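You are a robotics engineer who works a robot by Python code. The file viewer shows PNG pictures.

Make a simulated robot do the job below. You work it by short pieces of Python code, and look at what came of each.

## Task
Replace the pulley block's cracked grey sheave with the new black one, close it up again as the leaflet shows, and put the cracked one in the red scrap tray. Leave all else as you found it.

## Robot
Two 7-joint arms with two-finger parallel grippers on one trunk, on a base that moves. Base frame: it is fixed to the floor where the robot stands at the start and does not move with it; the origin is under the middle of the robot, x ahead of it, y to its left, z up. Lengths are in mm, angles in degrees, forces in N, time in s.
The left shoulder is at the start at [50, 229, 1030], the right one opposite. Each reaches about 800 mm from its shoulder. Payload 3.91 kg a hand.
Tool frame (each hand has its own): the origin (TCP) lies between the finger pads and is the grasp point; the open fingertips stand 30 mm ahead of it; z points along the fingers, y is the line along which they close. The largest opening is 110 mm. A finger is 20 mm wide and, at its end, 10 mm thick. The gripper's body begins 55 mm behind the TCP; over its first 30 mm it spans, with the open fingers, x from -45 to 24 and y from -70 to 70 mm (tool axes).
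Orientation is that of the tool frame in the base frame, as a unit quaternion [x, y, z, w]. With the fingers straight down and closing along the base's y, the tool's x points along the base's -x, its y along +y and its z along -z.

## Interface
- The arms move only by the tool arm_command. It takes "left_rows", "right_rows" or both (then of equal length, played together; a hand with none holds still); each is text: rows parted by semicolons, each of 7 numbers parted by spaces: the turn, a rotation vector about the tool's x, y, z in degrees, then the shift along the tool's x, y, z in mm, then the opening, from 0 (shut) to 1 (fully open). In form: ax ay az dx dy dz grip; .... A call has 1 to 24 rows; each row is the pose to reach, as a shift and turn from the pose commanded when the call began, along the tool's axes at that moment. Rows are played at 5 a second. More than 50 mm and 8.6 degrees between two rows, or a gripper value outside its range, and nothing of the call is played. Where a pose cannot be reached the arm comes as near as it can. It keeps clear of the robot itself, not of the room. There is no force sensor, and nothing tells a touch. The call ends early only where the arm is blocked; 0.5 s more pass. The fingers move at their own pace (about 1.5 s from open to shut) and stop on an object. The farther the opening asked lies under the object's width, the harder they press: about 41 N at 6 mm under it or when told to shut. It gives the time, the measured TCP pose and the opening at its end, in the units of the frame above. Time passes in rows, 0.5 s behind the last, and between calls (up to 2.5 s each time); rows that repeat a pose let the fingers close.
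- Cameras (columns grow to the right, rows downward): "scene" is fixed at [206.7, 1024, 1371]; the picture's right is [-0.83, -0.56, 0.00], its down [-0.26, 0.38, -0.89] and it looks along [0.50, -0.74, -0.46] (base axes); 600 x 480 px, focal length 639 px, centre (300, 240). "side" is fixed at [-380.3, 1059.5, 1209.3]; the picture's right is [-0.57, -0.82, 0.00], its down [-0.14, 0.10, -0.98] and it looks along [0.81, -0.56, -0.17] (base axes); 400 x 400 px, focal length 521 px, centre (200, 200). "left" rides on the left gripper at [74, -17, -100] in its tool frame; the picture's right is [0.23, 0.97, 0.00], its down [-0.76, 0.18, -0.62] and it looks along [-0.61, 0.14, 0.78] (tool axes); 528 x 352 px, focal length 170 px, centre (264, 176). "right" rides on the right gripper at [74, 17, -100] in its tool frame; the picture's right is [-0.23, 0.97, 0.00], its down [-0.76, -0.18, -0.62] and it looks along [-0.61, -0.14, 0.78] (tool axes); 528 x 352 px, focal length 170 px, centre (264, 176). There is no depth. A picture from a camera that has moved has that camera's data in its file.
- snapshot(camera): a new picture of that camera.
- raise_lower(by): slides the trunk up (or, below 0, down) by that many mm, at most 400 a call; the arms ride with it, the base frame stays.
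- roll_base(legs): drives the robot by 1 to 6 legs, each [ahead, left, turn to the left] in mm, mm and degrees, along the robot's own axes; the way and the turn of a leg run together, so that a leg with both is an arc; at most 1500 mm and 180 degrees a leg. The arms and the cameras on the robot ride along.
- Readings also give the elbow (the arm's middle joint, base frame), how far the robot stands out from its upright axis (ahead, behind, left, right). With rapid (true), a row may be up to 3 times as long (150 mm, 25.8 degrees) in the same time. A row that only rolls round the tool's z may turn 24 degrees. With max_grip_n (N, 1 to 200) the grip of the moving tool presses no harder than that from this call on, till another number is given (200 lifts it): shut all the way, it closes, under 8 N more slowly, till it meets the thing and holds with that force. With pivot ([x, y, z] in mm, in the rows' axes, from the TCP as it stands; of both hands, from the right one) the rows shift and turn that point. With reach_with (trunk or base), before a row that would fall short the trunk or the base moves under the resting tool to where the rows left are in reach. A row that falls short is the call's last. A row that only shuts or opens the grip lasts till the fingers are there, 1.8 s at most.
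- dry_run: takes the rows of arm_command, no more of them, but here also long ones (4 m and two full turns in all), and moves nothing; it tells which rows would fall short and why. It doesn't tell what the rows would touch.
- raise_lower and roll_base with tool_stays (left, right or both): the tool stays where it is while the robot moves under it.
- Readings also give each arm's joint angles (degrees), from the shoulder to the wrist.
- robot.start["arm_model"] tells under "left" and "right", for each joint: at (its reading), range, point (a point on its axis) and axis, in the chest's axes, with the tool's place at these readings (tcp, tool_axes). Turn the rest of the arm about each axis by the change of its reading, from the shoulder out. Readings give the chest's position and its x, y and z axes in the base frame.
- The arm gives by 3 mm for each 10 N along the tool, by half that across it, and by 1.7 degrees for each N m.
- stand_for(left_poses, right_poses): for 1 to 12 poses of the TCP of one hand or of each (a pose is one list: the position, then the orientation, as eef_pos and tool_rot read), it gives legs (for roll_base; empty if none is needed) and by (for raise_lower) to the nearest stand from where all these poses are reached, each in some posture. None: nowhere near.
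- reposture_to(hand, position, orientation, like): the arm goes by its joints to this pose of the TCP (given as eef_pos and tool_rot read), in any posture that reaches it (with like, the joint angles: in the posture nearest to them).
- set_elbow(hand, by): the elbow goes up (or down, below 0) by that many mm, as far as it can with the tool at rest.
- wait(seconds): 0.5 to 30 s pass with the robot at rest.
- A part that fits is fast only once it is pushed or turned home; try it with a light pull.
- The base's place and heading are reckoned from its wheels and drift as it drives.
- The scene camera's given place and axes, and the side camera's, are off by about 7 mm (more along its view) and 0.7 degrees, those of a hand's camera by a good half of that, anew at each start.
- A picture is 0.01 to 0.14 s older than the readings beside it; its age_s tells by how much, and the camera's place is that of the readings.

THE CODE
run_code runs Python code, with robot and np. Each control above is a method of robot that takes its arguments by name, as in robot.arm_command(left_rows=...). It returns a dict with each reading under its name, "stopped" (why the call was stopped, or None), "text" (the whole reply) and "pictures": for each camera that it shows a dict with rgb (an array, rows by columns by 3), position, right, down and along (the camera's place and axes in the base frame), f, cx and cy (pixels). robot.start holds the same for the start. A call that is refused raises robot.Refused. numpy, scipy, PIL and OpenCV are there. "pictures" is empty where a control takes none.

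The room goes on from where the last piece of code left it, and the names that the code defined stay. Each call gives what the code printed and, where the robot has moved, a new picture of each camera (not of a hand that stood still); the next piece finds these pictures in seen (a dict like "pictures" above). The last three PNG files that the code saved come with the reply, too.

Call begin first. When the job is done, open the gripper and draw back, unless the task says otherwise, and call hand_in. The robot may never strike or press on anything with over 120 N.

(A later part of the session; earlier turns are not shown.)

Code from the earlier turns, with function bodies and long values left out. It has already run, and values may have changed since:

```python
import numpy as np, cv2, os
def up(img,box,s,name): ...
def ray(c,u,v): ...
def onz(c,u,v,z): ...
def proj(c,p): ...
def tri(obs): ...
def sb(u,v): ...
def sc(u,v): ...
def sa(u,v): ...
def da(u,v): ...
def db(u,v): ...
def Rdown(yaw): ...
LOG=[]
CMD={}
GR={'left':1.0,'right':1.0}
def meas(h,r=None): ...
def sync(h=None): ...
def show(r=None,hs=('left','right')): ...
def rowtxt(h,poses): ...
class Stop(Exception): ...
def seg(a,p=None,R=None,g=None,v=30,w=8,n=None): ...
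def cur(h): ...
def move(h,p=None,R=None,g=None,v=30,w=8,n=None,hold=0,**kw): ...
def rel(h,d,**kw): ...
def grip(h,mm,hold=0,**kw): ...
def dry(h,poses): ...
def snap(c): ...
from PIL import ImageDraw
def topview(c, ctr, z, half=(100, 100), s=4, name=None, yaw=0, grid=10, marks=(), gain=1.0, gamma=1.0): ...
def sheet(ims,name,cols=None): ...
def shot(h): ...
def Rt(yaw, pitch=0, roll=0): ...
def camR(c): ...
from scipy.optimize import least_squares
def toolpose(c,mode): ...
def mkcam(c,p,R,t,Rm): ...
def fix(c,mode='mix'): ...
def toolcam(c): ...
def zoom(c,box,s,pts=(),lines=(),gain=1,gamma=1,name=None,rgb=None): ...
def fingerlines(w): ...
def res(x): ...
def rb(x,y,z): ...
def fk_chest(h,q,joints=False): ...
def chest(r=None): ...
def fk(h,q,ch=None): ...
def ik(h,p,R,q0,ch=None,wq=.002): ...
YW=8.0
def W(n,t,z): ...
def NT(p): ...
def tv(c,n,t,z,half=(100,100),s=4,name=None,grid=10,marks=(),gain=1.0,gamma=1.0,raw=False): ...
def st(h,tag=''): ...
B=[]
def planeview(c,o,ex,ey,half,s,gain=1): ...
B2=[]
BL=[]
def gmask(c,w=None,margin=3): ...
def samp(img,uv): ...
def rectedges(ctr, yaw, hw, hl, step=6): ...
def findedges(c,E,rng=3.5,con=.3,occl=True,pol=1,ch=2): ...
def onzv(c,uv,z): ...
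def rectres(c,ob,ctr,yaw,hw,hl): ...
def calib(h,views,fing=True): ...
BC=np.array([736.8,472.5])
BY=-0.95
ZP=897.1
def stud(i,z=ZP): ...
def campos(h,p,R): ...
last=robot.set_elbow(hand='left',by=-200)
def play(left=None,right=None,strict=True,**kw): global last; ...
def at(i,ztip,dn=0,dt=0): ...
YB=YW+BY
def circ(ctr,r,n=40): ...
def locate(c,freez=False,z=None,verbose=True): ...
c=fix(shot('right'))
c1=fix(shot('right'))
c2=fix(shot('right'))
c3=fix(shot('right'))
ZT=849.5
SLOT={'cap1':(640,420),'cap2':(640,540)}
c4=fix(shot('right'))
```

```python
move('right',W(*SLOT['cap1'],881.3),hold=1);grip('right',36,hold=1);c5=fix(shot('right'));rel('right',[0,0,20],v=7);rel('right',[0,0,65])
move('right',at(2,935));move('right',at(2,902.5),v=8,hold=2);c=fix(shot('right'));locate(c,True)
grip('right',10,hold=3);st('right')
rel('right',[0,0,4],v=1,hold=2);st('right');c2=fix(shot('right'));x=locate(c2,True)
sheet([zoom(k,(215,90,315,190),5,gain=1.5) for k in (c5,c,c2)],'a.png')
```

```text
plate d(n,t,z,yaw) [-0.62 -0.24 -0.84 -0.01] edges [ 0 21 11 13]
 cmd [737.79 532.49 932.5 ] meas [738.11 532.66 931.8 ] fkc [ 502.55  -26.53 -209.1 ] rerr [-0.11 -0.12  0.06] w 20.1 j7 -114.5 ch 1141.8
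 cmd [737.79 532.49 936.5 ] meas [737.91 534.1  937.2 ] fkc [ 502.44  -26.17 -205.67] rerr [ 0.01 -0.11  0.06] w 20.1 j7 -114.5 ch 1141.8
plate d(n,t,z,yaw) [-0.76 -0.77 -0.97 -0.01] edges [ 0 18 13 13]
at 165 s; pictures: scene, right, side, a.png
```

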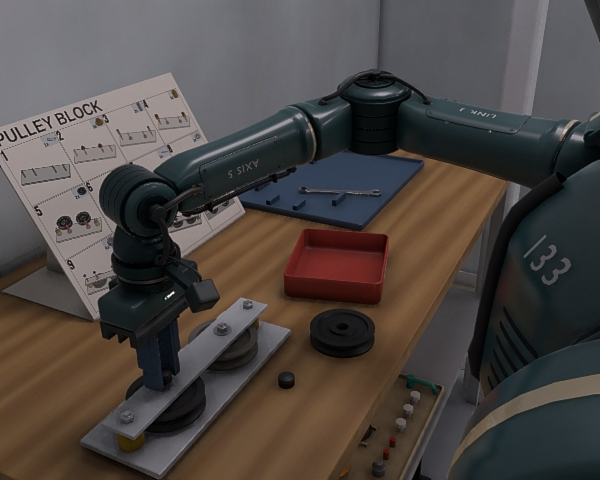

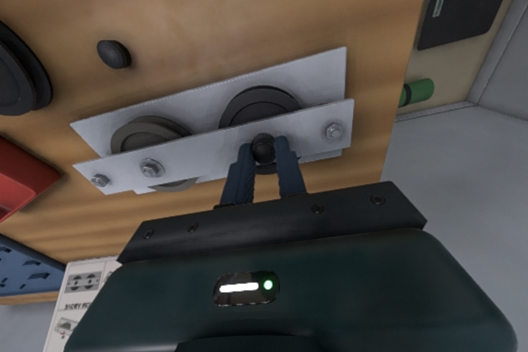

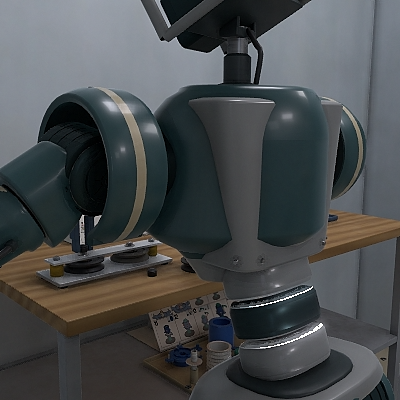

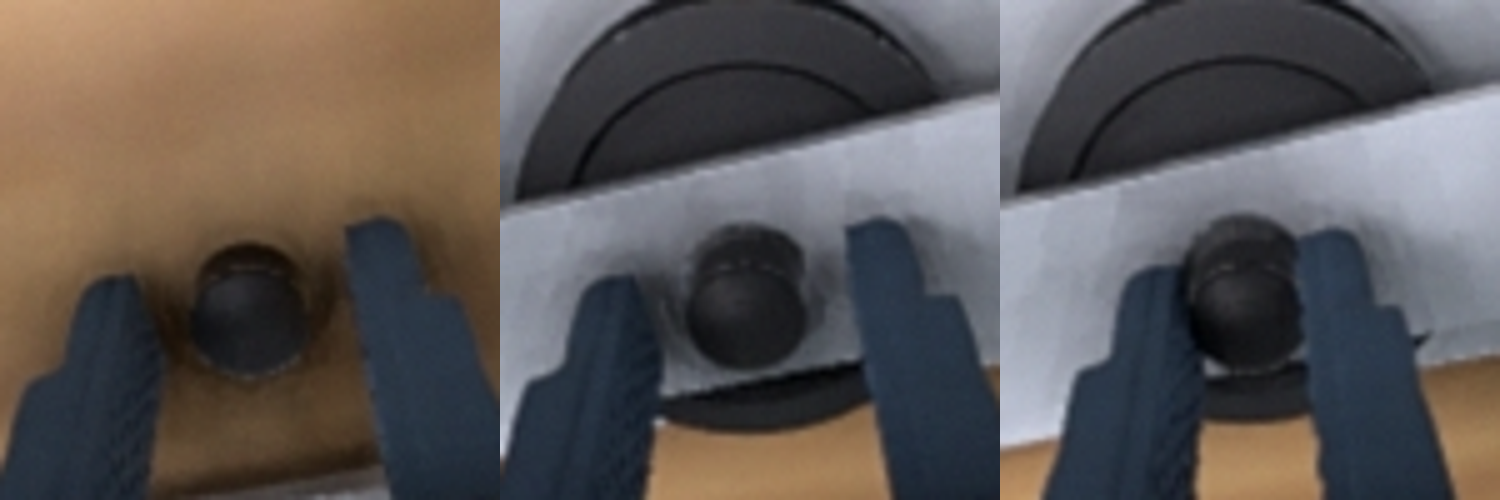

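```python
rel('right',[0,0,12],v=3);rel('right',[0,0,20],v=10)
move('right',W(*SLOT['cap2'],965));move('right',W(*SLOT['cap2'],890),v=20);move('right',W(*SLOT['cap2'],881.3),v=3,hold=1);st('right')
grip('right',36,hold=1);rel('right',[0,0,20],v=7);rel('right',[0,0,65])
NV=[]
for i in (3,2,1,0):
    s_=stud(i)
    move('right',W(s_[0]+55,s_[1]-10,943),Rt(YB),hold=3);c=fix(shot('right'));NV.append((i,c));locate(c,True)
sheet([tv(c,*stud(i)[:2],ZP+6.5+(2 if i in(1,2) else 0),16,12,grid=0,gain=1.3,marks=[stud(i)[:2]]) for i,c in NV],'a.png')
```

```text
cmd [640.  540.  881.3] meas [639.82 541.02 882.4 ] fkc [ 404.69  -17.23 -259.36] rerr [ 0.01 -0.11  0.06] w 20.1 j7 -95.2 ch 1141.2
plate d(n,t,z,yaw) [ 0.77  0.28 -0.56  0.06] edges [32 36  5 13]
plate d(n,t,z,yaw) [-0.17  0.16 -0.81 -0.03] edges [35 34 13 13]
plate d(n,t,z,yaw) [ 0.59 -1.01 -0.77  0.05] edges [16 31 13  0]
plate d(n,t,z,yaw) [ 0.32 -0.21 -1.15 -0.08] edges [ 8 23 13  0]
at 180 s; pictures: scene, right, side, a.png
```

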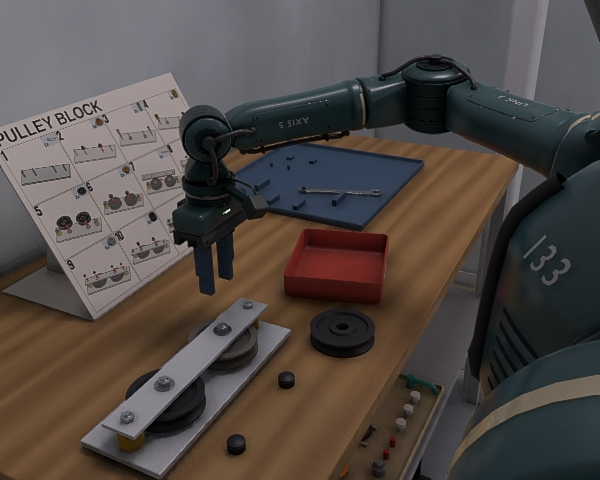

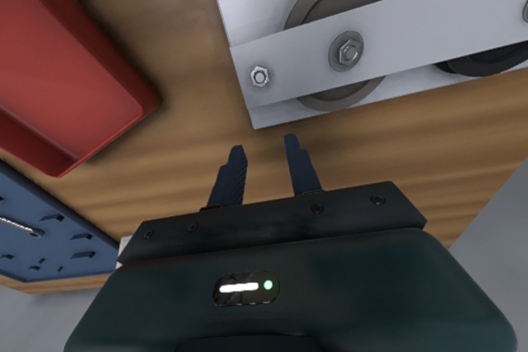

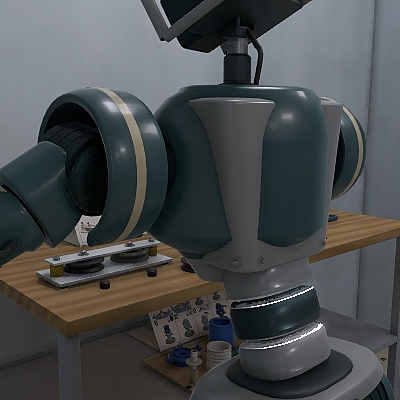

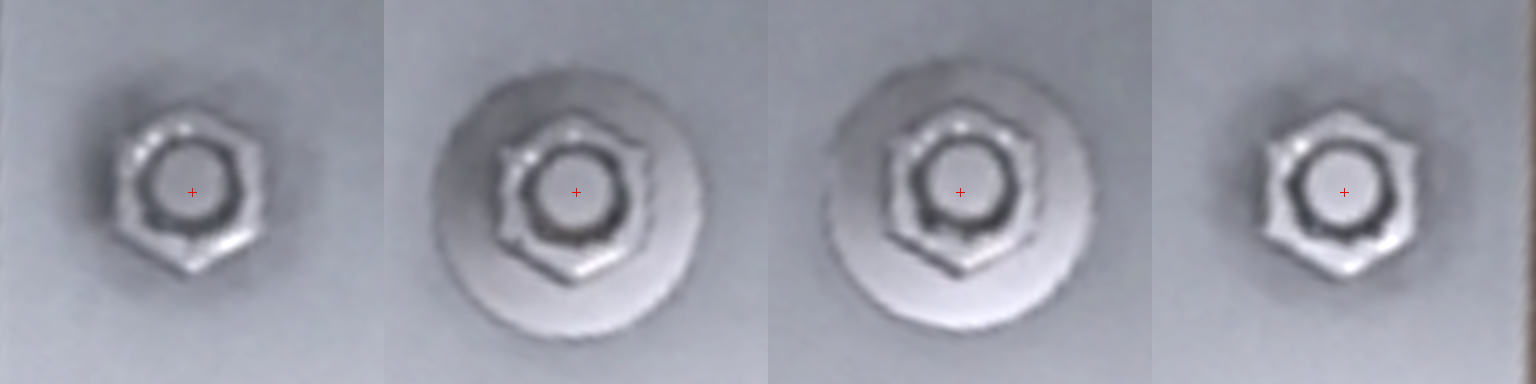

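```python
ZP=896.4
def studx(x,i):
    s_=[-123,-60,60,123][i];a=np.radians(x[3]);return np.array([x[0]-np.sin(a)*s_,x[1]+np.cos(a)*s_,x[2]])
def hexl(ctr,yaw,af=13):
    r=af/np.sqrt(3);return [W(ctr[0]+r*np.cos(np.radians(yaw-YW+60*k)),ctr[1]+r*np.sin(np.radians(yaw-YW+60*k)),ctr[2]) for k in range(7)]
def look(i=None,s=6,hexyaw=None,zn=None,freez=True,box=(225,105,305,185),gain=1.4):
    c=fix(shot('right'));x=locate(c,freez,verbose=False);L=[]
    if x is not None and i is not None:
        p=studx(x,i);tl=CMD['right'][1].inv().apply(W(*p)-CMD['right'][0])
        print('  plate',x-np.r_[BC,ZP,BY],'stud-cmd (n,t)',(p-NT(CMD['right'][0]))[:2],'tip over plate %.2f'%(tl[2]-30),'w',last['right_grip_width'],'j7',last['right_joint angles'][6],'rerr',(meas('right')[1]*CMD['right'][1].inv()).as_rotvec(degrees=True))
        if hexyaw is not None: L=[hexl(p+[0,0,zn],hexyaw)]
    return c,x,zoom(c,box,s,lines=L,gain=gain)
move('right',at(0,915),Rt(YB),g=26/110);move('right',at(0,899),v=6,hold=2)
c,x,I0=look(0,hexyaw=YB,zn=6.5)
p=studx(x,0);move('right',W(p[0],p[1],p[2]+30.9),hold=2);c,x,I1=look(0)
grip('right',0,hold=3);c,x,I2=look(0)
move('right',R=Rt(YB+8),w=2,hold=3);c,x,I3=look(0)
sheet([I0,I1,I2,I3],'a.png',2)
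```

```text
plate [-0.07 -0.51  0.5   0.08] stud-cmd (n,t) [ 0.11 -0.51] tip over plate 2.10 w 25.7 j7 -128.7 rerr [ 0.01 -0.11  0.06]
  plate [0.12 0.29 0.24 0.06] stud-cmd (n,t) [0.13 0.8 ] tip over plate 1.15 w 25.6 j7 -128.8 rerr [ 0.01 -0.23  0.06]
  plate [-0.12 -0.73  0.59  0.03] stud-cmd (n,t) [-0.17 -0.22] tip over plate 0.80 w 12.0 j7 -128.8 rerr [ 0.01 -0.11  0.06]
  plate [-0.18 -0.57  0.53  0.13] stud-cmd (n,t) [ 0.01 -0.06] tip over plate 0.87 w 12.0 j7 -136.6 rerr [ 0.02 -0.11 -0.1 ]
at 185 s; pictures: scene, right, side, a.png
```

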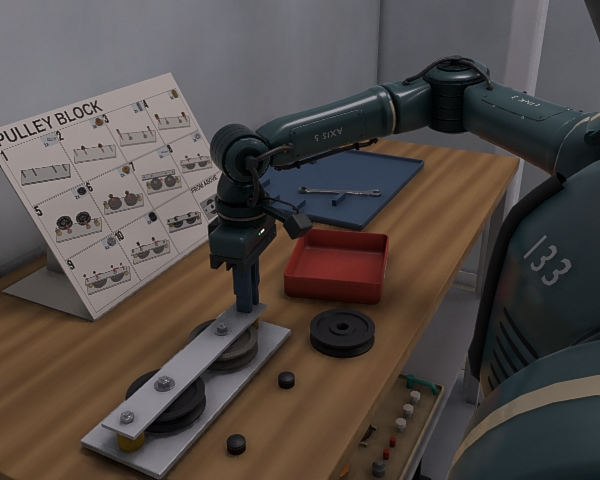

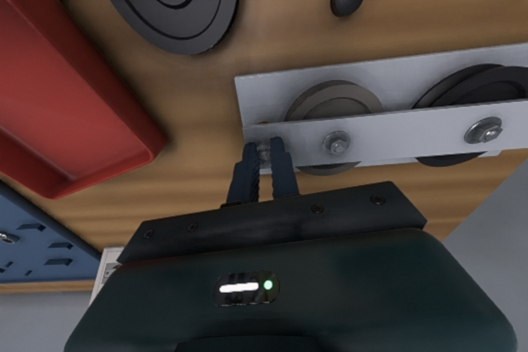

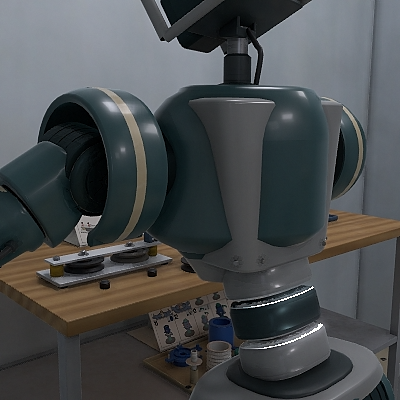

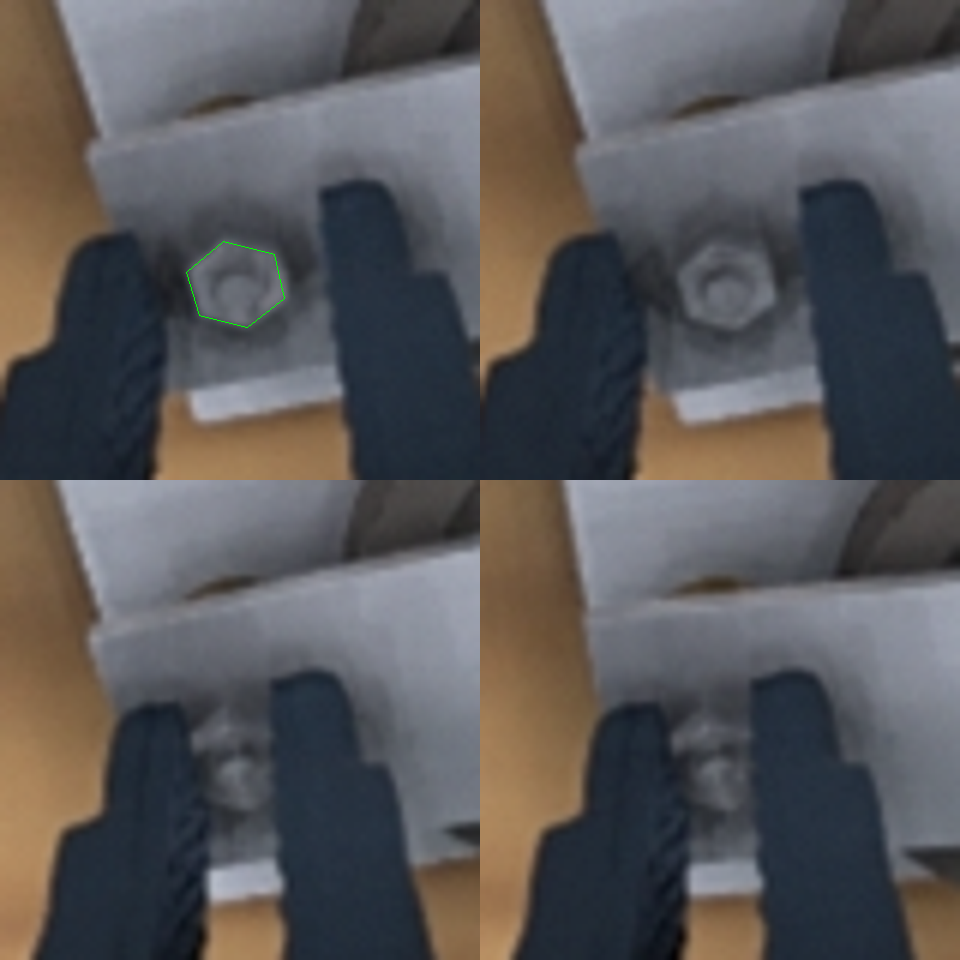

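```python
def yawnow(h='right'):
    v=CMD[h][1].apply([-1,0,0]);return np.degrees(np.arctan2(v[1],v[0]))
def spin(y0,y1,dz=0,w=20,g=None,hold=0,h='right',**kw):
    # turn about the vertical from yaw y0 to y1 (relative to YB), rising by dz
    p0=CMD[h][0].copy();n=int(np.ceil(abs(y1-y0)/w));g=GR[h] if g is None else g
    rows=[(p0+[0,0,dz*k/n],Rt(YB+y0+(y1-y0)*k/n),g) for k in range(1,n+1)]
    return play(**{h:rows+[rows[-1]]*hold},**kw)
PITCH=1.25
spin(8,30,22/360*PITCH,w=8,hold=1);c,x,I0=look(0)
grip('right',24,hold=1)
spin(30,-270,w=23,hold=2);c,x,I1=look(0)
print(last['text'])
sheet([I0,I1],'a.png',2)
```

```text
few edges 0
few edges 0
t: 190.1
left_eef_pos: [609.7, 975.7, 950.0]
left_tool_rot: [-0.062, 0.863, 0.035, 0.499]
left_grip_width: 109.9
left_joint angles: [10.2, 57.7, -15.9, 124.1, -157.8, 57.2, -135.2]
left_elbow: [181.6, 1080.1, 981.2]
right_eef_pos: [679.6, 447.6, 927.6]
right_tool_rot: [0.747, -0.665, 0.001, -0.001]
right_grip_width: 24.2
right_joint angles: [98.4, 41.9, -106.7, 93.1, -84.4, 78.6, 141.5]
right_elbow: [507.3, 211.2, 1176.9]
right joints allow a turn about the tool's z of: [30.0, -310.0]
trunk travel left (down, up): [-363.0, 140.0]
robot x, y, heading: [152.8, 581.9, 8.4]
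stands out: [554.0, 295.0, 563.0, 491.0]
chest position: [155.9, 582.3, 1145.4]
chest axes: [[0.9893, 0.146, 0.0], [-0.146, 0.9893, 0.0], [0.0, 0.0, 1.0]]
at 190 s; pictures: scene, right, side, a.png
```

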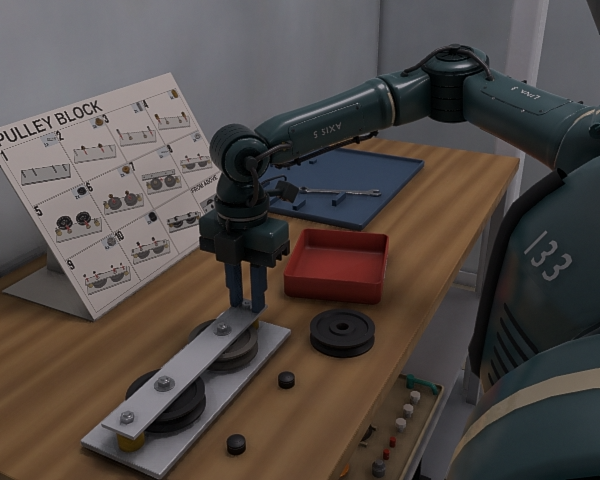

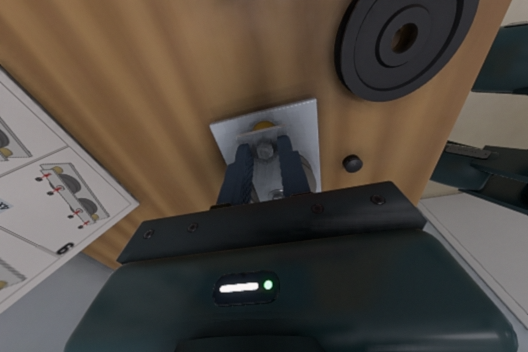

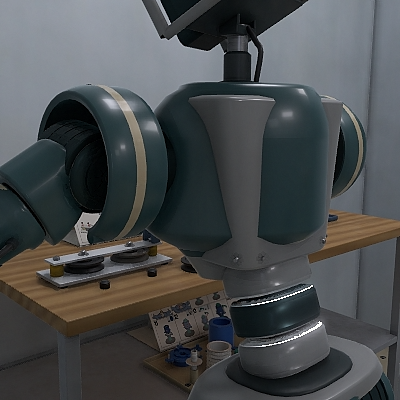

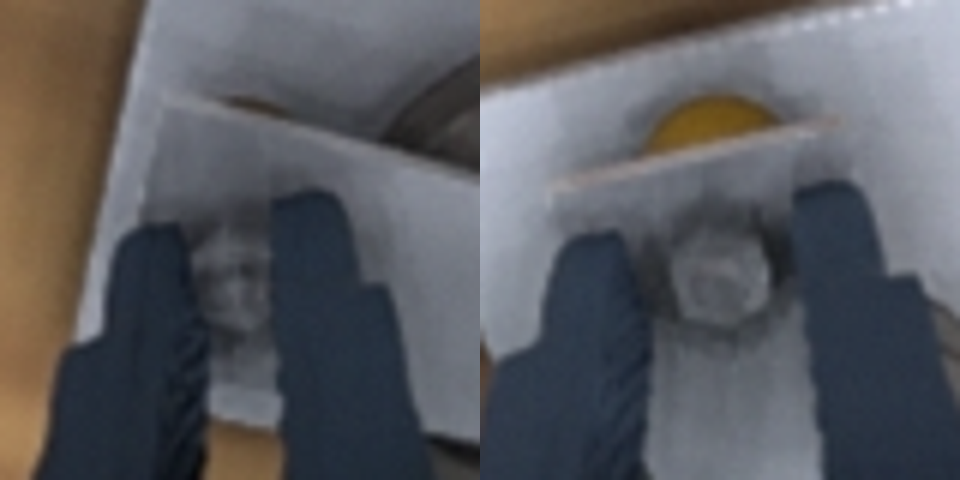

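```python
VW=[fix(c) for c in B+B2+BL]+[c for i,c in NV]
tv(VW[1],737,472,862,(75,160),4,'a.png',grid=10)
for occl in (True,False):
    x=np.array([736.8,472.5,862,BY,55,143])
    for it in range(4):
        E=rectedges(x[:3],x[3],x[4],x[5]);obs=[findedges(c,E,rng=(6,4,2,2)[it],occl=occl) for c in VW]
        s=least_squares(lambda x:np.concatenate([rectres(c,ob,x[:3],x[3],x[4],x[5])/.4 for c,ob in zip(VW,obs) if ob]),x,loss='soft_l1');x=s.x
    print(x,np.median(np.abs(s.fun))*.4*1.48,[len(o) for o in obs])
    if occl: xb=x.copy()
# bias of near (wall visible) edges
E=rectedges(xb[:3],xb[3],xb[4],xb[5]);rs=[]
for c in VW:
    for e in E:
        d=c['position']-e[0];sl=d@e[1]/d[2]
        ob=findedges(c,[e],rng=3,occl=False)
        if ob: rs.append((sl,rectres(c,ob,xb[:3],xb[3],xb[4],xb[5])[0]))
rs=np.array(rs)
for a in np.arange(-1.2,.9,.15):
    m=(rs[:,0]>=a)&(rs[:,0]<a+.15)
    if m.sum()>3: print('%.2f'%a,m.sum(),np.percentile(rs[m,1],[16,50,84]))
```

```text
[736.84 472.44 861.92  -0.93  54.98 144.83] 0.5556504056573908 [48, 49, 49, 68, 38, 69, 71, 47, 47, 54, 92, 77, 55, 45, 50, 48, 26, 64, 74, 71, 43, 59, 81, 88, 56, 107, 91, 72, 72]
[736.84 472.43 861.86  -0.95  55.   144.86] 0.5020392609368999 [89, 96, 96, 115, 76, 69, 71, 75, 94, 85, 92, 77, 102, 86, 97, 94, 56, 64, 74, 71, 90, 59, 81, 88, 85, 108, 91, 72, 73]
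-1.20 46 [-0.74 -0.37 -0.05]
-1.05 47 [-0.21 -0.06  0.65]
-0.90 91 [-0.58 -0.32  0.87]
-0.75 318 [-0.73 -0.22  0.6 ]
-0.60 341 [-0.41  0.14  0.63]
-0.45 347 [-0.35  0.01  0.56]
-0.30 276 [-0.64 -0.06  0.64]
-0.15 199 [-0.44  0.02  0.47]
-0.00 684 [-0.4  -0.02  0.4 ]
0.15 29 [-0.25 -0.17 -0.06]
0.45 31 [1.58 1.72 1.84]
at 190 s; pictures: a.png
```

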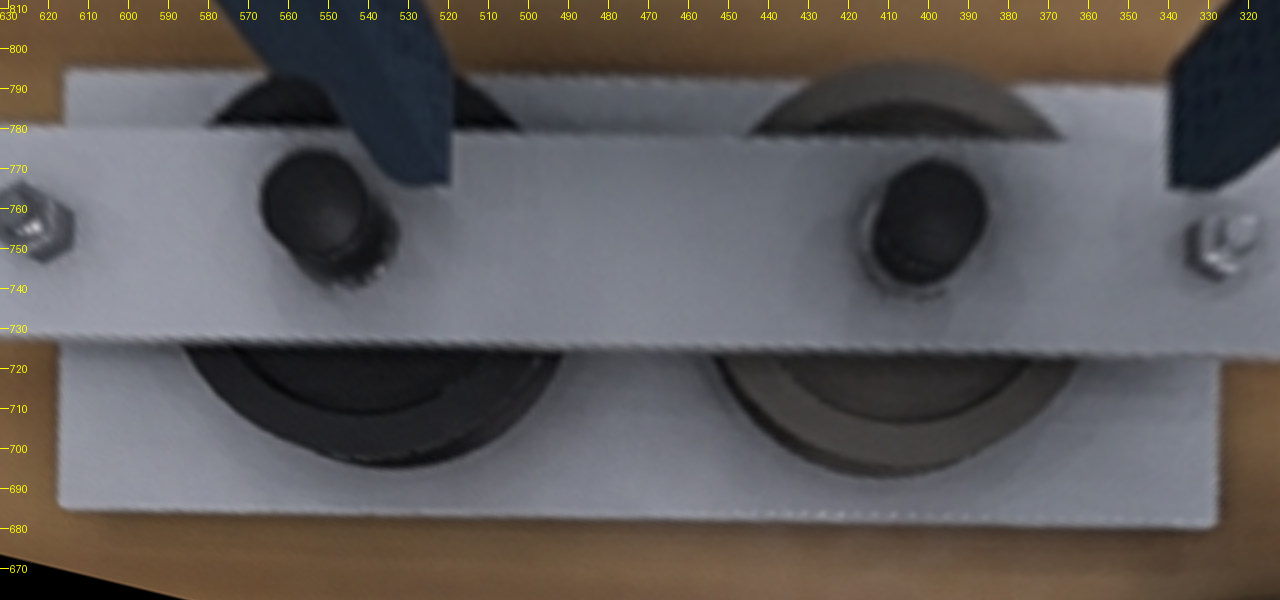

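```python
DB=34.7;TOPON=True
def locate(c,freez=False,z=None,verbose=True,rng0=4):
    x=np.r_[BC,ZP if z is None else z,BY];x0=x.copy()
    def near(E,lim): return [e for e in E if (c['position']-e[0])@e[1]<lim*(c['position']-e[0])[2]]
    for it in range(3):
        r_=(rng0,2,1.5)[it];dz=np.array([0,0,DB])
        ob=findedges(c,rectedges(x[:3],x[3],22.1,139.7),rng=r_) if TOPON else []
        ob2=findedges(c,near(rectedges(x[:3]-dz,x[3],55,144.85),.3),rng=r_,occl=False)
        if len(ob)+len(ob2)<8: print('few edges',len(ob));return None
        def f(x):
            o=[(x-x0)/[5,5,3 if freez else .01,2]]
            if ob: o.append(rectres(c,ob,x[:3],x[3],22.1,139.7)/.3)
            if ob2: o.append(rectres(c,ob2,x[:3]-dz,x[3],55,144.85)/.3)
            return np.concatenate(o)
        s=least_squares(f,x,loss='cauchy');x=s.x
    global LSD;LSD=np.sqrt(np.diag(np.linalg.inv(s.jac.T@s.jac+1e-6*np.eye(4))))
    if verbose: print('plate d(n,t,z,yaw)',x-np.r_[BC,ZP,BY],'sd',LSD,len(ob),len(ob2))
    return x
for k in VW[::3]: locate(k,True)
print();locate(c,True);locate(c)
grip('right',0,hold=3);c,x,I0=look(0)
spin(-270,-120,150/360*PITCH,w=15,hold=1);c,x,I1=look(0)
spin(-120,30,150/360*PITCH,w=15,hold=2);c,x,I2=look(0)
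grip('right',24,hold=1);c,x,I3=look(0)
sheet([I0,I1,I2,I3],'a.png',2)
```

```text
plate d(n,t,z,yaw) [-0.22 -0.78  0.9   0.11] sd [0.05 0.06 0.09 0.03] 38 89
plate d(n,t,z,yaw) [ 0.13 -0.03  1.25  0.  ] sd [0.05 0.07 0.08 0.03] 49 116
plate d(n,t,z,yaw) [-0.46 -0.42 -0.23  0.08] sd [0.06 0.16 0.18 0.04] 52 71
plate d(n,t,z,yaw) [-0.39 -0.07  0.17 -0.14] sd [0.09 0.08 0.22 0.05] 24 85
plate d(n,t,z,yaw) [-0.26  0.17  0.13  0.03] sd [0.06 0.07 0.08 0.04] 42 101
plate d(n,t,z,yaw) [-0.27 -0.28 -0.02 -0.13] sd [0.05 0.07 0.09 0.03] 38 95
plate d(n,t,z,yaw) [-0.2  -0.11 -0.64 -0.15] sd [0.06 0.17 0.19 0.04] 55 74
plate d(n,t,z,yaw) [-0.21 -0.32 -0.21 -0.11] sd [0.08 0.17 0.24 0.05] 23 59
plate d(n,t,z,yaw) [ 0.27  0.1   0.47 -0.08] sd [0.06 0.05 0.06 0.03] 53 86
plate d(n,t,z,yaw) [ 0.48 -0.6   0.46  0.12] sd [0.04 0.06 0.08 0.03] 61 73

plate d(n,t,z,yaw) [ 0.21 -0.17 -0.13 -0.  ] sd [0.11 0.09 0.31 0.04] 43 74
plate d(n,t,z,yaw) [ 0.17 -0.15 -0.    0.  ] sd [0.05 0.08 0.01 0.04] 43 74
  plate [ 0.12 -0.   -0.54  0.03] stud-cmd (n,t) [0.08 0.51] tip over plate 2.02 w 12.2 j7 141.4 rerr [ 0.01 -0.16 -0.4 ]
  plate [-0.29 -0.42  0.03  0.3 ] stud-cmd (n,t) [0.25 0.09] tip over plate 1.96 w 12.2 j7 -8.8 rerr [ 0.03  0.16 -0.05]
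  plate [-0.51 -0.82  0.17  0.14] stud-cmd (n,t) [-0.31 -0.31] tip over plate 2.35 w 12.2 j7 -158.6 rerr [-0.04 -0.25 -0.11]
  plate [-0.25 -0.76  0.28  0.03] stud-cmd (n,t) [-0.3  -0.25] tip over plate 2.24 w 24.3 j7 -158.6 rerr [-0.04 -0.25 -0.11]
at 197 s; pictures: scene, right, side, a.png
```

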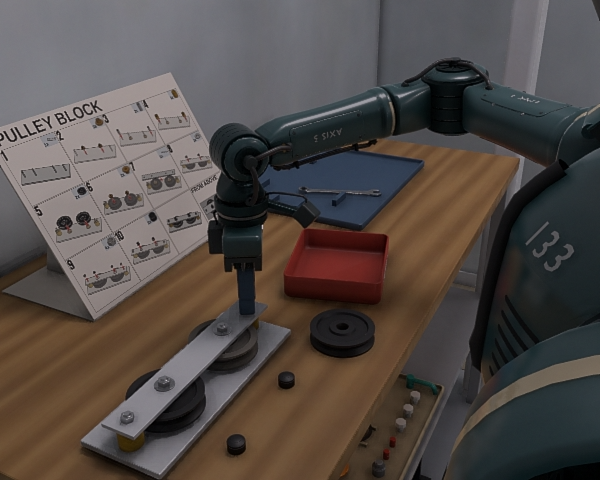

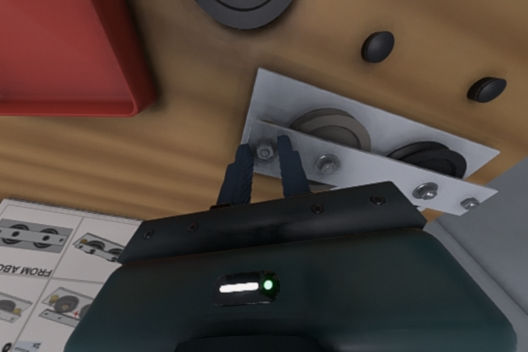

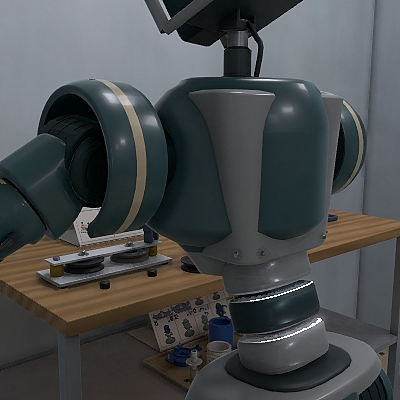

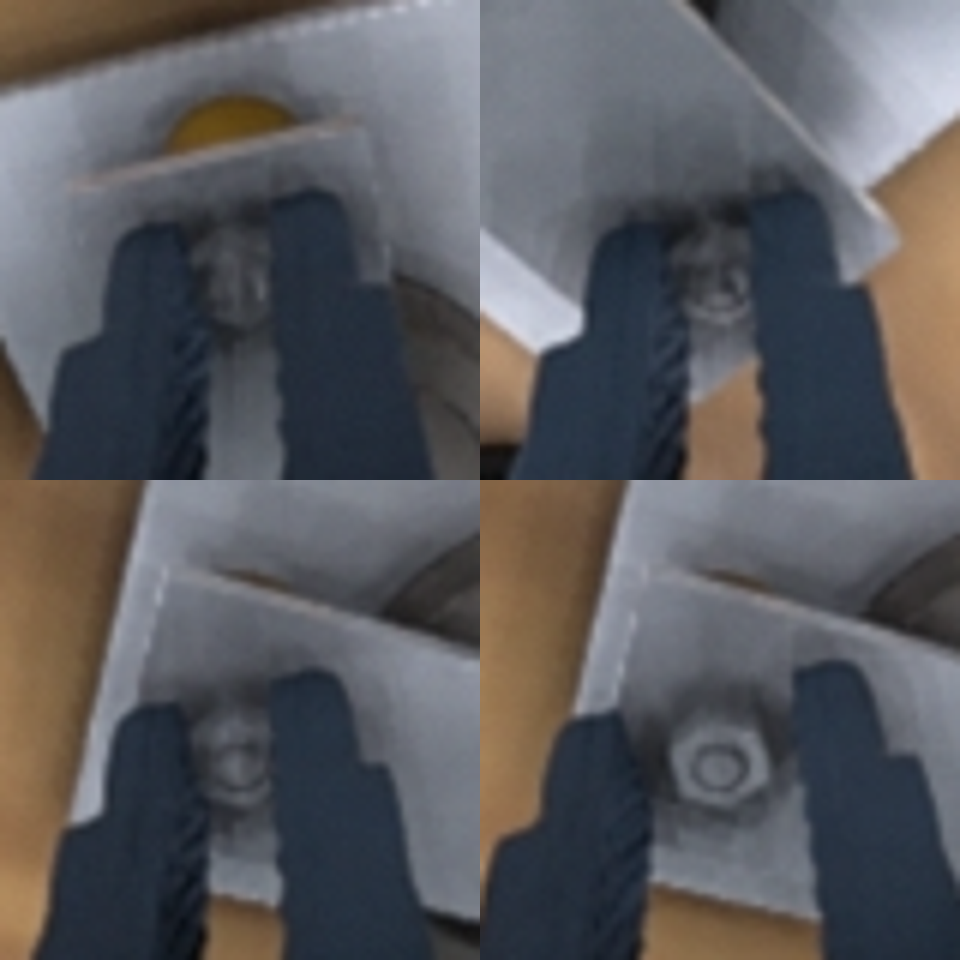

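```python
TURN={0:330}
def stroke(i,y0=30,ya=-270,yb=30,lookend=True):
    # fingers are open at yaw y0
    spin(y0,ya,w=23.5,hold=1);grip('right',0,hold=1);w0=last['right_grip_width']
    spin(ya,yb,(yb-ya)/360*PITCH,w=18,hold=1);TURN[i]+=yb-ya;print('turn',TURN[i],'w',w0,last['right_grip_width'],'z',CMD['right'][0][2]-30-ZP)
ims=[]
for k in range(3):
    stroke(0);look(0);grip('right',24,hold=1);c,x,I=look(0,s=8,box=(235,120,295,180));ims.append(I)
sheet(ims,'a.png')
```

```text
turn 630 w 12.1 12.1 z 3.5558451688566493
  plate [-1.42 -0.67  0.16  0.83] stud-cmd (n,t) [ 0.26 -0.18] tip over plate 3.40 w 12.1 j7 -158.9 rerr [-0.07  0.22  0.04]
  plate [-0.34 -0.68  0.21  0.04] stud-cmd (n,t) [-0.37 -0.17] tip over plate 3.35 w 24.1 j7 -159.0 rerr [-0.25  0.04  0.15]
turn 930 w 12.3 12.3 z 4.597511835523278
  plate [-0.26 -0.64  0.45  0.13] stud-cmd (n,t) [-0.08 -0.13] tip over plate 4.14 w 12.3 j7 -158.8 rerr [ 0.11  0.04 -0.22]
  plate [-0.07 -0.65  0.46  0.04] stud-cmd (n,t) [-0.08 -0.14] tip over plate 4.14 w 24.0 j7 -158.8 rerr [ 0.11  0.04 -0.22]
turn 1230 w 12.1 12.1 z 5.639178502189907
  plate [-0.74 -0.54  0.84  0.28] stud-cmd (n,t) [-0.23 -0.04] tip over plate 4.80 w 12.1 j7 -159.1 rerr [0.07 0.15 0.15]
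  plate [-0.31 -0.25  0.72  0.01] stud-cmd (n,t) [-0.4   0.26] tip over plate 4.92 w 23.7 j7 -159.1 rerr [0.07 0.15 0.15]
at 223 s; pictures: scene, right, side, a.png
```

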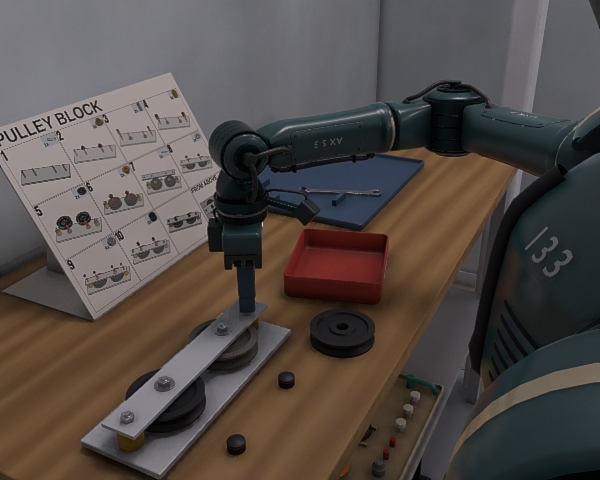

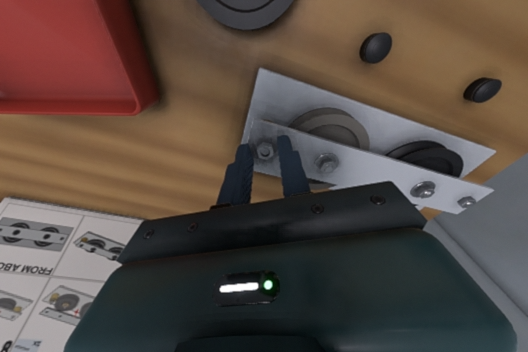

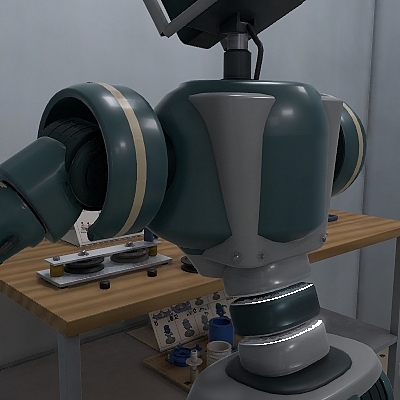

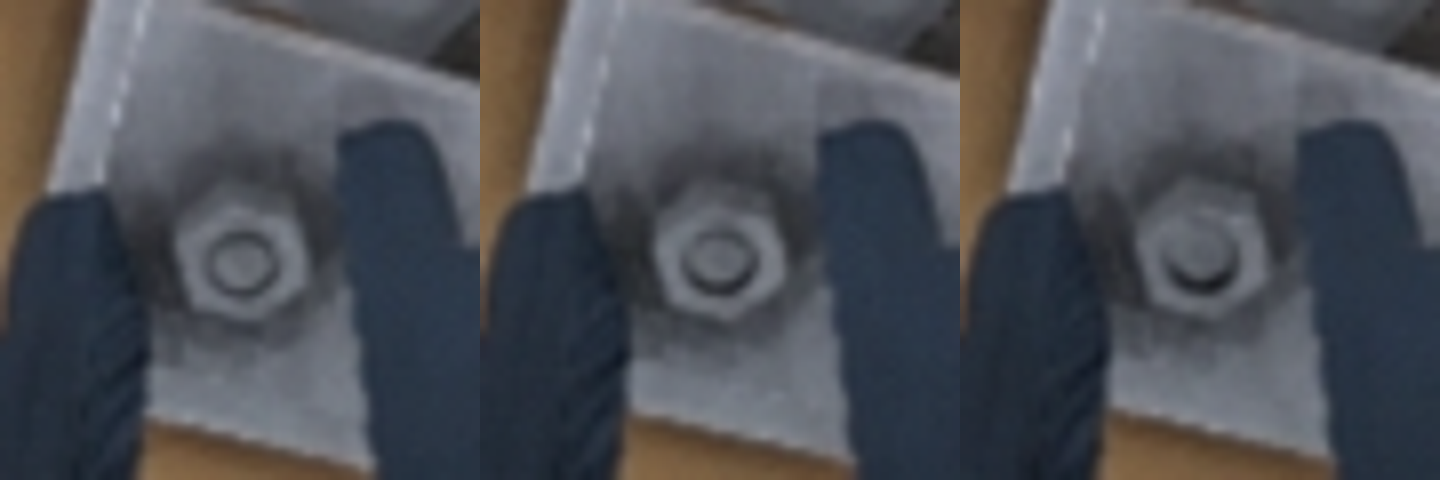

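```python
Pnut=CMD['right'][0].copy()
def sideview(h,t,name=None,yaw=None,half=(50,22),s=12,back=True,zc=903):
    yaw=(YB+8 if h=='right' else YB-8) if yaw is None else yaw
    off=-10 if h=='right' else 10
    move(h,W(740,t+off,1010),Rt(yaw,66));move(h,W(768,t+off,968),hold=2);c=fix(shot(h))
    if back: move(h,W(740,t+off,1010))
    n0=BC[0]-np.sin(np.radians(BY))*(t-BC[1]);a=np.radians(BY)
    I=planeview(c,W(n0,t,zc),W(np.sin(a),-np.cos(a),0),W(0,0,1),half,s,1.3);d=ImageDraw.Draw(I)
    for z in range(int(zc-half[1])+1,int(zc+half[1])):
        y=(half[1]-(z-zc))*s;d.line([(0,y),(12 if z%5 else 24,y)],fill=(255,255,0))
        if z%5==0: d.text((26,y-5),str(z),fill=(255,255,0))
    if name: I.save(name)
    return c,I
rel('right',[0,0,20],v=7);rel('right',[0,0,50],R=Rt(YB+8))
c,I=sideview('right',380,'a.png',half=(55,22));print(last['right_elbow'],last['chest position'])
```

```text
note: ['right hand out of reach, approached as far as the arm can: row 1 (row 1: joint 5 at its end (1 is at the shoulder); short by 18.0 mm and 0.0 degrees)']
!! None
right p [ 686.7  469.1 1004.3] err [-22.33  -4.18  36.3 ] rerr [-0.5  2.5  0.2] w 23.7 q [74.7, 59.4, -85.5, 129.6, -162.9, 65.4, -100.9]
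Traceback (most recent call last):
  File "code44", line 16, in <module>
    c,I=sideview('right',380,'a.png',half=(55,22));print(last['right_elbow'],last['chest position'])
        ~~~~~~~~^^^^^^^^^^^^^^^^^^^^^^^^^^^^^^^^^^
  File "code44", line 6, in sideview
    move(h,W(740,t+off,1010),Rt(yaw,66));move(h,W(768,t+off,968),hold=2);c=fix(shot(h))
                                         ~~~~^^^^^^^^^^^^^^^^^^^^^^^^^^^
  File "code6", line 57, in move
    return play(**{h:s},**kw)
  File "code34", line 18, in play
    if strict: raise Stop(str(r['stopped'])+str(odd))
               ^^^^^^^^^^^^^^^^^^^^^^^^^^^^^^^^^^^^^^
Stop: None['right hand out of reach, approached as far as the arm can: row 1 (row 1: joint 5 at its end (1 is at the shoulder); short by 18.0 mm and 0.0 degrees)']
at 228 s; pictures: scene, right, side
```

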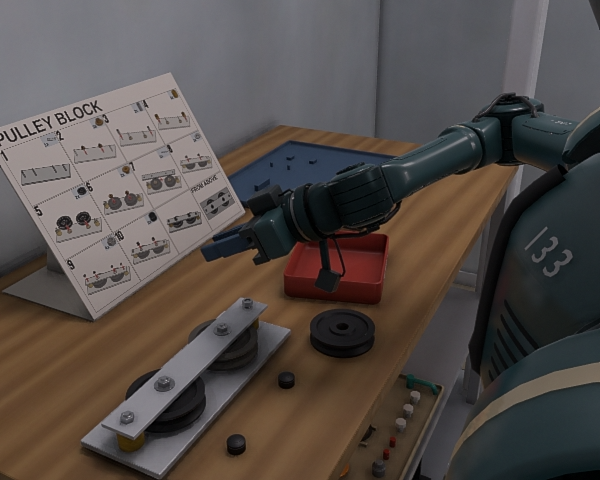

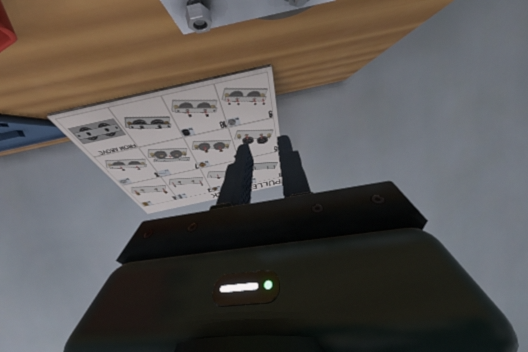

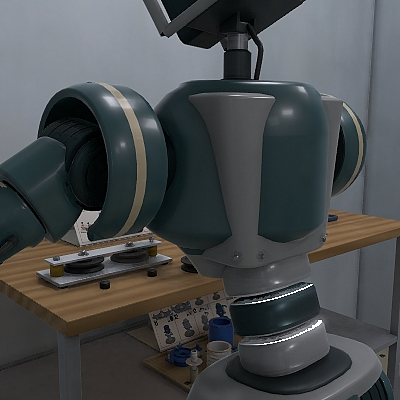

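```python
print(last['chest position'],last['right_elbow'])
c=fix(shot('right'),'meas')
s0=stud(0,ZP)
def nutlines(p,h,yaw): 
    a=hexl(p+[0,0,h],yaw);b=hexl(p+[0,0,h+6.5],yaw);return [a,b]
x=locate(c,True)
sheet([zoom(c,(160,0,240,50),9,gain=1.3),zoom(c,(160,0,240,50),9,lines=nutlines(s0,4.27,YB+30)+[[W(s0[0]+22.1,s0[1]+k,ZP) for k in(-17,30)],[W(s0[0]+k,s0[1]-17,ZP) for k in(-22,22)]],gain=1.3)],'a.png')
def recal(h,views=((735,400,960,0),(737,500,960,-40),(736,470,965,-130),(736,440,960,-70)),apply=True):
    ds=[]
    for n,t,z,yw in views:
        yw=yw if h=='right' else -yw
        move(h,W(n,t,z),Rt(YB+yw),hold=2);x=locate(fix(shot(h)),True);ds.append(x-np.r_[BC,ZP,BY])
    d=np.mean(ds,0);print('mean',d)
    if apply: CMD[h]=(CMD[h][0]-W(*d[:3]),CMD[h][1])
    return d
move('right',W(735,380,1010),Rt(YB));print(last['right_joint angles'])
recal('right');print(last['chest position'],last['right_joint angles'])
```

```text
[155.6, 583.8, 1146.2] [445.0, 134.1, 1099.6]
plate d(n,t,z,yaw) [ 1.33 -0.04  0.81  0.09] sd [3.79 1.04 2.35 0.2 ] 21 0
[89.6, 38.1, -79.8, 91.6, -90.0, 100.0, -125.2]
plate d(n,t,z,yaw) [ 0.51  0.17 -0.42  0.05] sd [0.04 0.06 0.06 0.03] 45 92
plate d(n,t,z,yaw) [-0.09 -1.01  0.05  0.  ] sd [0.05 0.07 0.09 0.03] 22 75
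plate d(n,t,z,yaw) [ 0.1   0.9  -0.89  0.11] sd [0.06 0.07 0.09 0.04] 26 71
plate d(n,t,z,yaw) [ 0.56 -0.01 -1.41  0.11] sd [0.09 5.   0.22 0.08] 24 44
mean [ 0.27  0.01 -0.67  0.07]
[155.7, 583.8, 1146.2] [83.7, 29.5, -80.5, 89.2, -95.7, 96.3, -49.6]
at 238 s; pictures: scene, right, side, a.png
```

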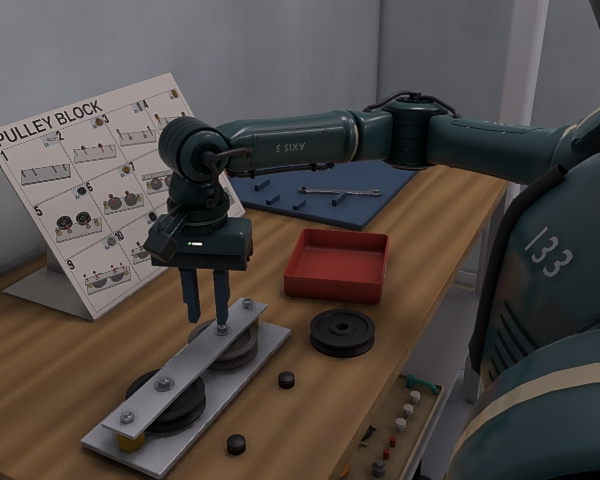

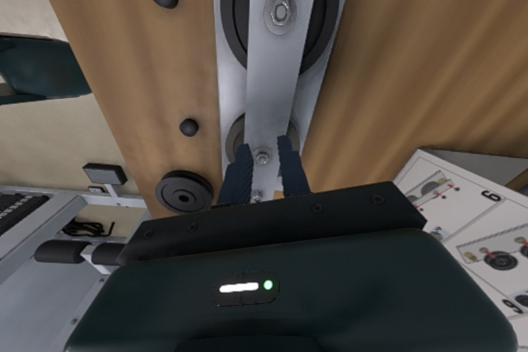

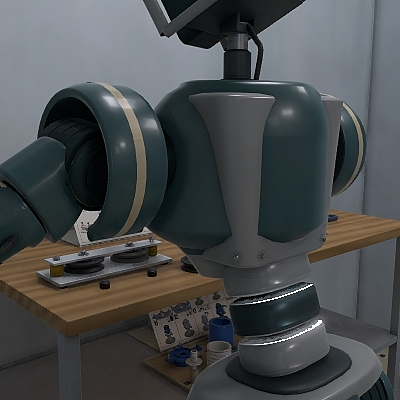

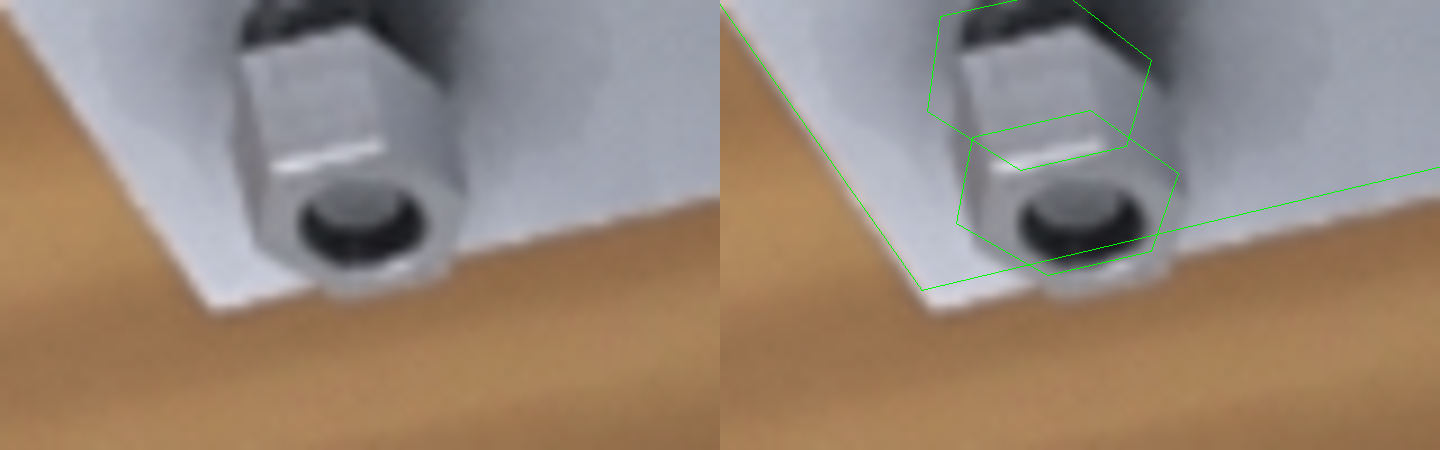

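```python
def pulltest(i,d=2.0):
    c,x0,_=look(i);rel('right',[0,0,d],v=1,hold=2);c,x1,I=look(i)
    held=x1[2]-x0[2]>d/2;print('PULL: plate dz %.2f ->'%(x1[2]-x0[2]),'held' if held else 'FREE')
    if held: rel('right',[0,0,-d],v=1,hold=1)
    return held,I
move('right',at(0,925),Rt(YB+30));move('right',at(0,ZP+5.2),v=5,hold=2);c,x,I=look(0);ims=[I]
for k in range(4):
    stroke(0);held,I=pulltest(0)
    if not held: ims.append(I);break
    grip('right',24,hold=1);c,x,I=look(0);ims.append(I)
    if TURN[0]>=2100: break
sheet(ims,'a.png',3)
```

```text
plate [ 0.46 -0.7  -0.06  0.07] stud-cmd (n,t) [ 0.61 -0.7 ] tip over plate 5.26 w 23.7 j7 -158.6 rerr [ 0.04 -0.11 -0.22]
turn 1530 w 11.9 11.9 z 6.241666666666674
  plate [-0.7   0.04  0.59  0.37] stud-cmd (n,t) [0.09 0.03] tip over plate 5.66 w 11.9 j7 -159.0 rerr [-0.04  0.11 -0.11]
  plate [-0.04  0.01  2.52  0.07] stud-cmd (n,t) [0.1  0.01] tip over plate 5.72 w 11.9 j7 -158.8 rerr [ 0.11  0.04 -0.22]
PULL: plate dz 1.94 -> held
  plate [-0.69 -0.17 -0.19  0.03] stud-cmd (n,t) [-0.63 -0.17] tip over plate 6.44 w 23.8 j7 -158.9 rerr [ 0.11  0.04 -0.22]
turn 1830 w 12.0 12.0 z 7.283333333333303
  plate [-0.5   0.15 -0.02  0.19] stud-cmd (n,t) [-0.09  0.15] tip over plate 7.30 w 12.0 j7 -159.0 rerr [-0.11 -0.04  0.04]
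  plate [-0.1   0.18  0.17 -0.02] stud-cmd (n,t) [-0.14  0.18] tip over plate 9.12 w 12.0 j7 -158.9 rerr [-0.11 -0.04 -0.07]
PULL: plate dz 0.19 -> FREE
at 261 s; pictures: scene, right, side, a.png
```

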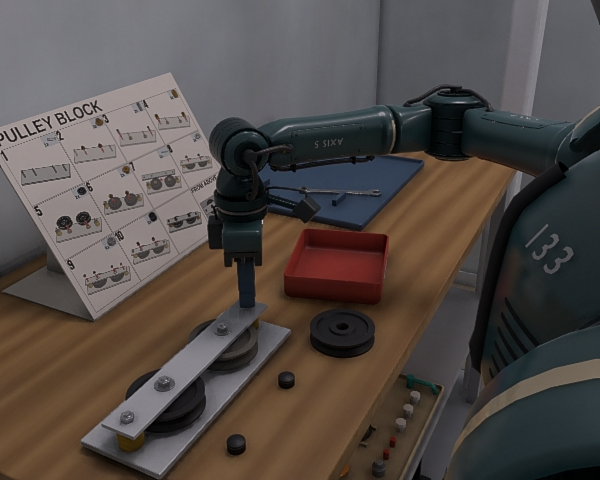

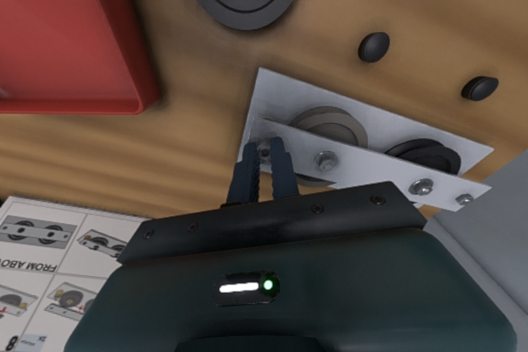

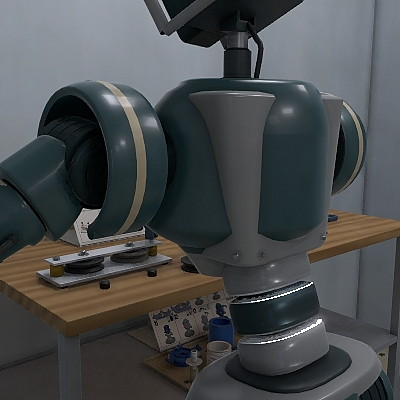

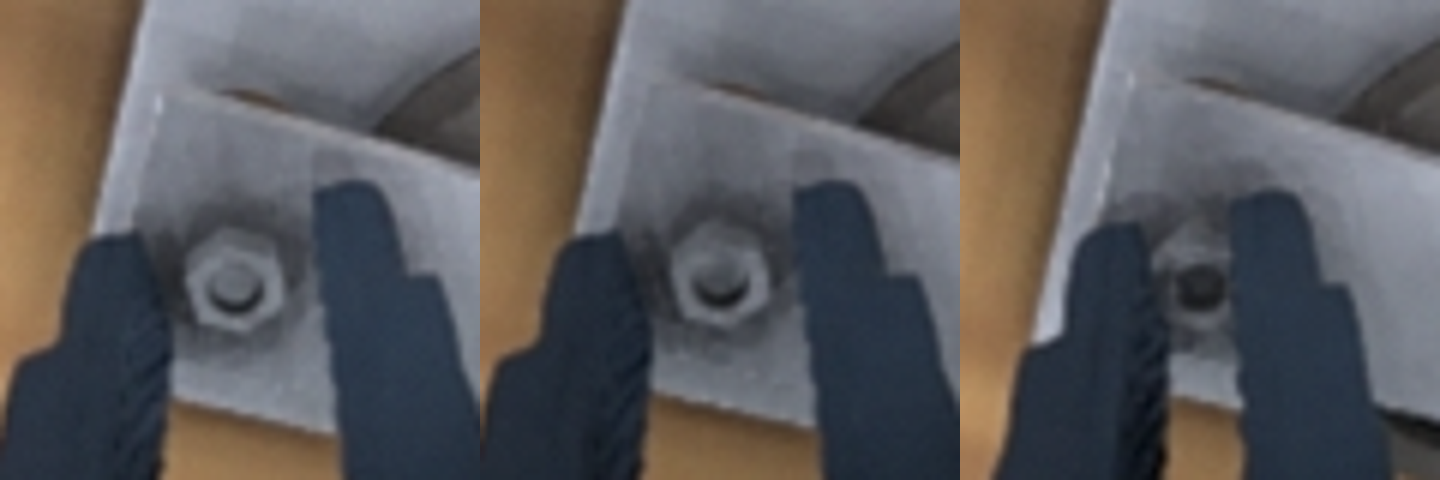

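```python
SLOT.update({'nut0':(595,400),'nut1':(595,450),'nut2':(595,500),'nut3':(595,550)})
INH={}
def park(name,dz=0.6,op=26,yaw=0):
    rel('right',[0,0,10],v=4);move('right',W(*NT(CMD['right'][0])[:2],960),v=20)
    move('right',W(*SLOT[name],960),Rt(YB+yaw));move('right',W(*SLOT[name],ZT+30+10),v=20,hold=1);c0=fix(shot('right'));INH[name]=c0
    move('right',W(*SLOT[name],ZT+30+dz),v=2.5,hold=2);st('right');c1=fix(shot('right'))
    grip('right',op,hold=1);c2=fix(shot('right'));rel('right',[0,0,15],v=5);rel('right',[0,0,65],v=25)
    return [zoom(k,(235,120,295,180),8,gain=1.5) for k in (c0,c1,c2)]
sheet(park('nut0'),'a.png')
last=robot.set_elbow(hand='right',by=60);print(last['right_joint angles'],last['right_elbow']);show(hs=['right'])
```

```text
cmd [595.  400.  880.1] meas [594.46 400.06 880.9 ] fkc [ 359.01 -159.02 -269.27] rerr [-0.1  -0.24 -0.05] w 12.0 j7 -102.9 ch 1150.1
[86.6, 48.1, -86.5, 125.4, -91.5, 92.1, -101.4] [493.4, 184.5, 1141.4]
right p [534.6 479.  960.2] err [1.06 0.08 0.1 ] rerr [-0.1  -0.24 -0.05] w 26.0 q [86.6, 48.1, -86.5, 125.4, -91.5, 92.1, -101.4]
at 270 s; pictures: scene, right, side, a.png
```

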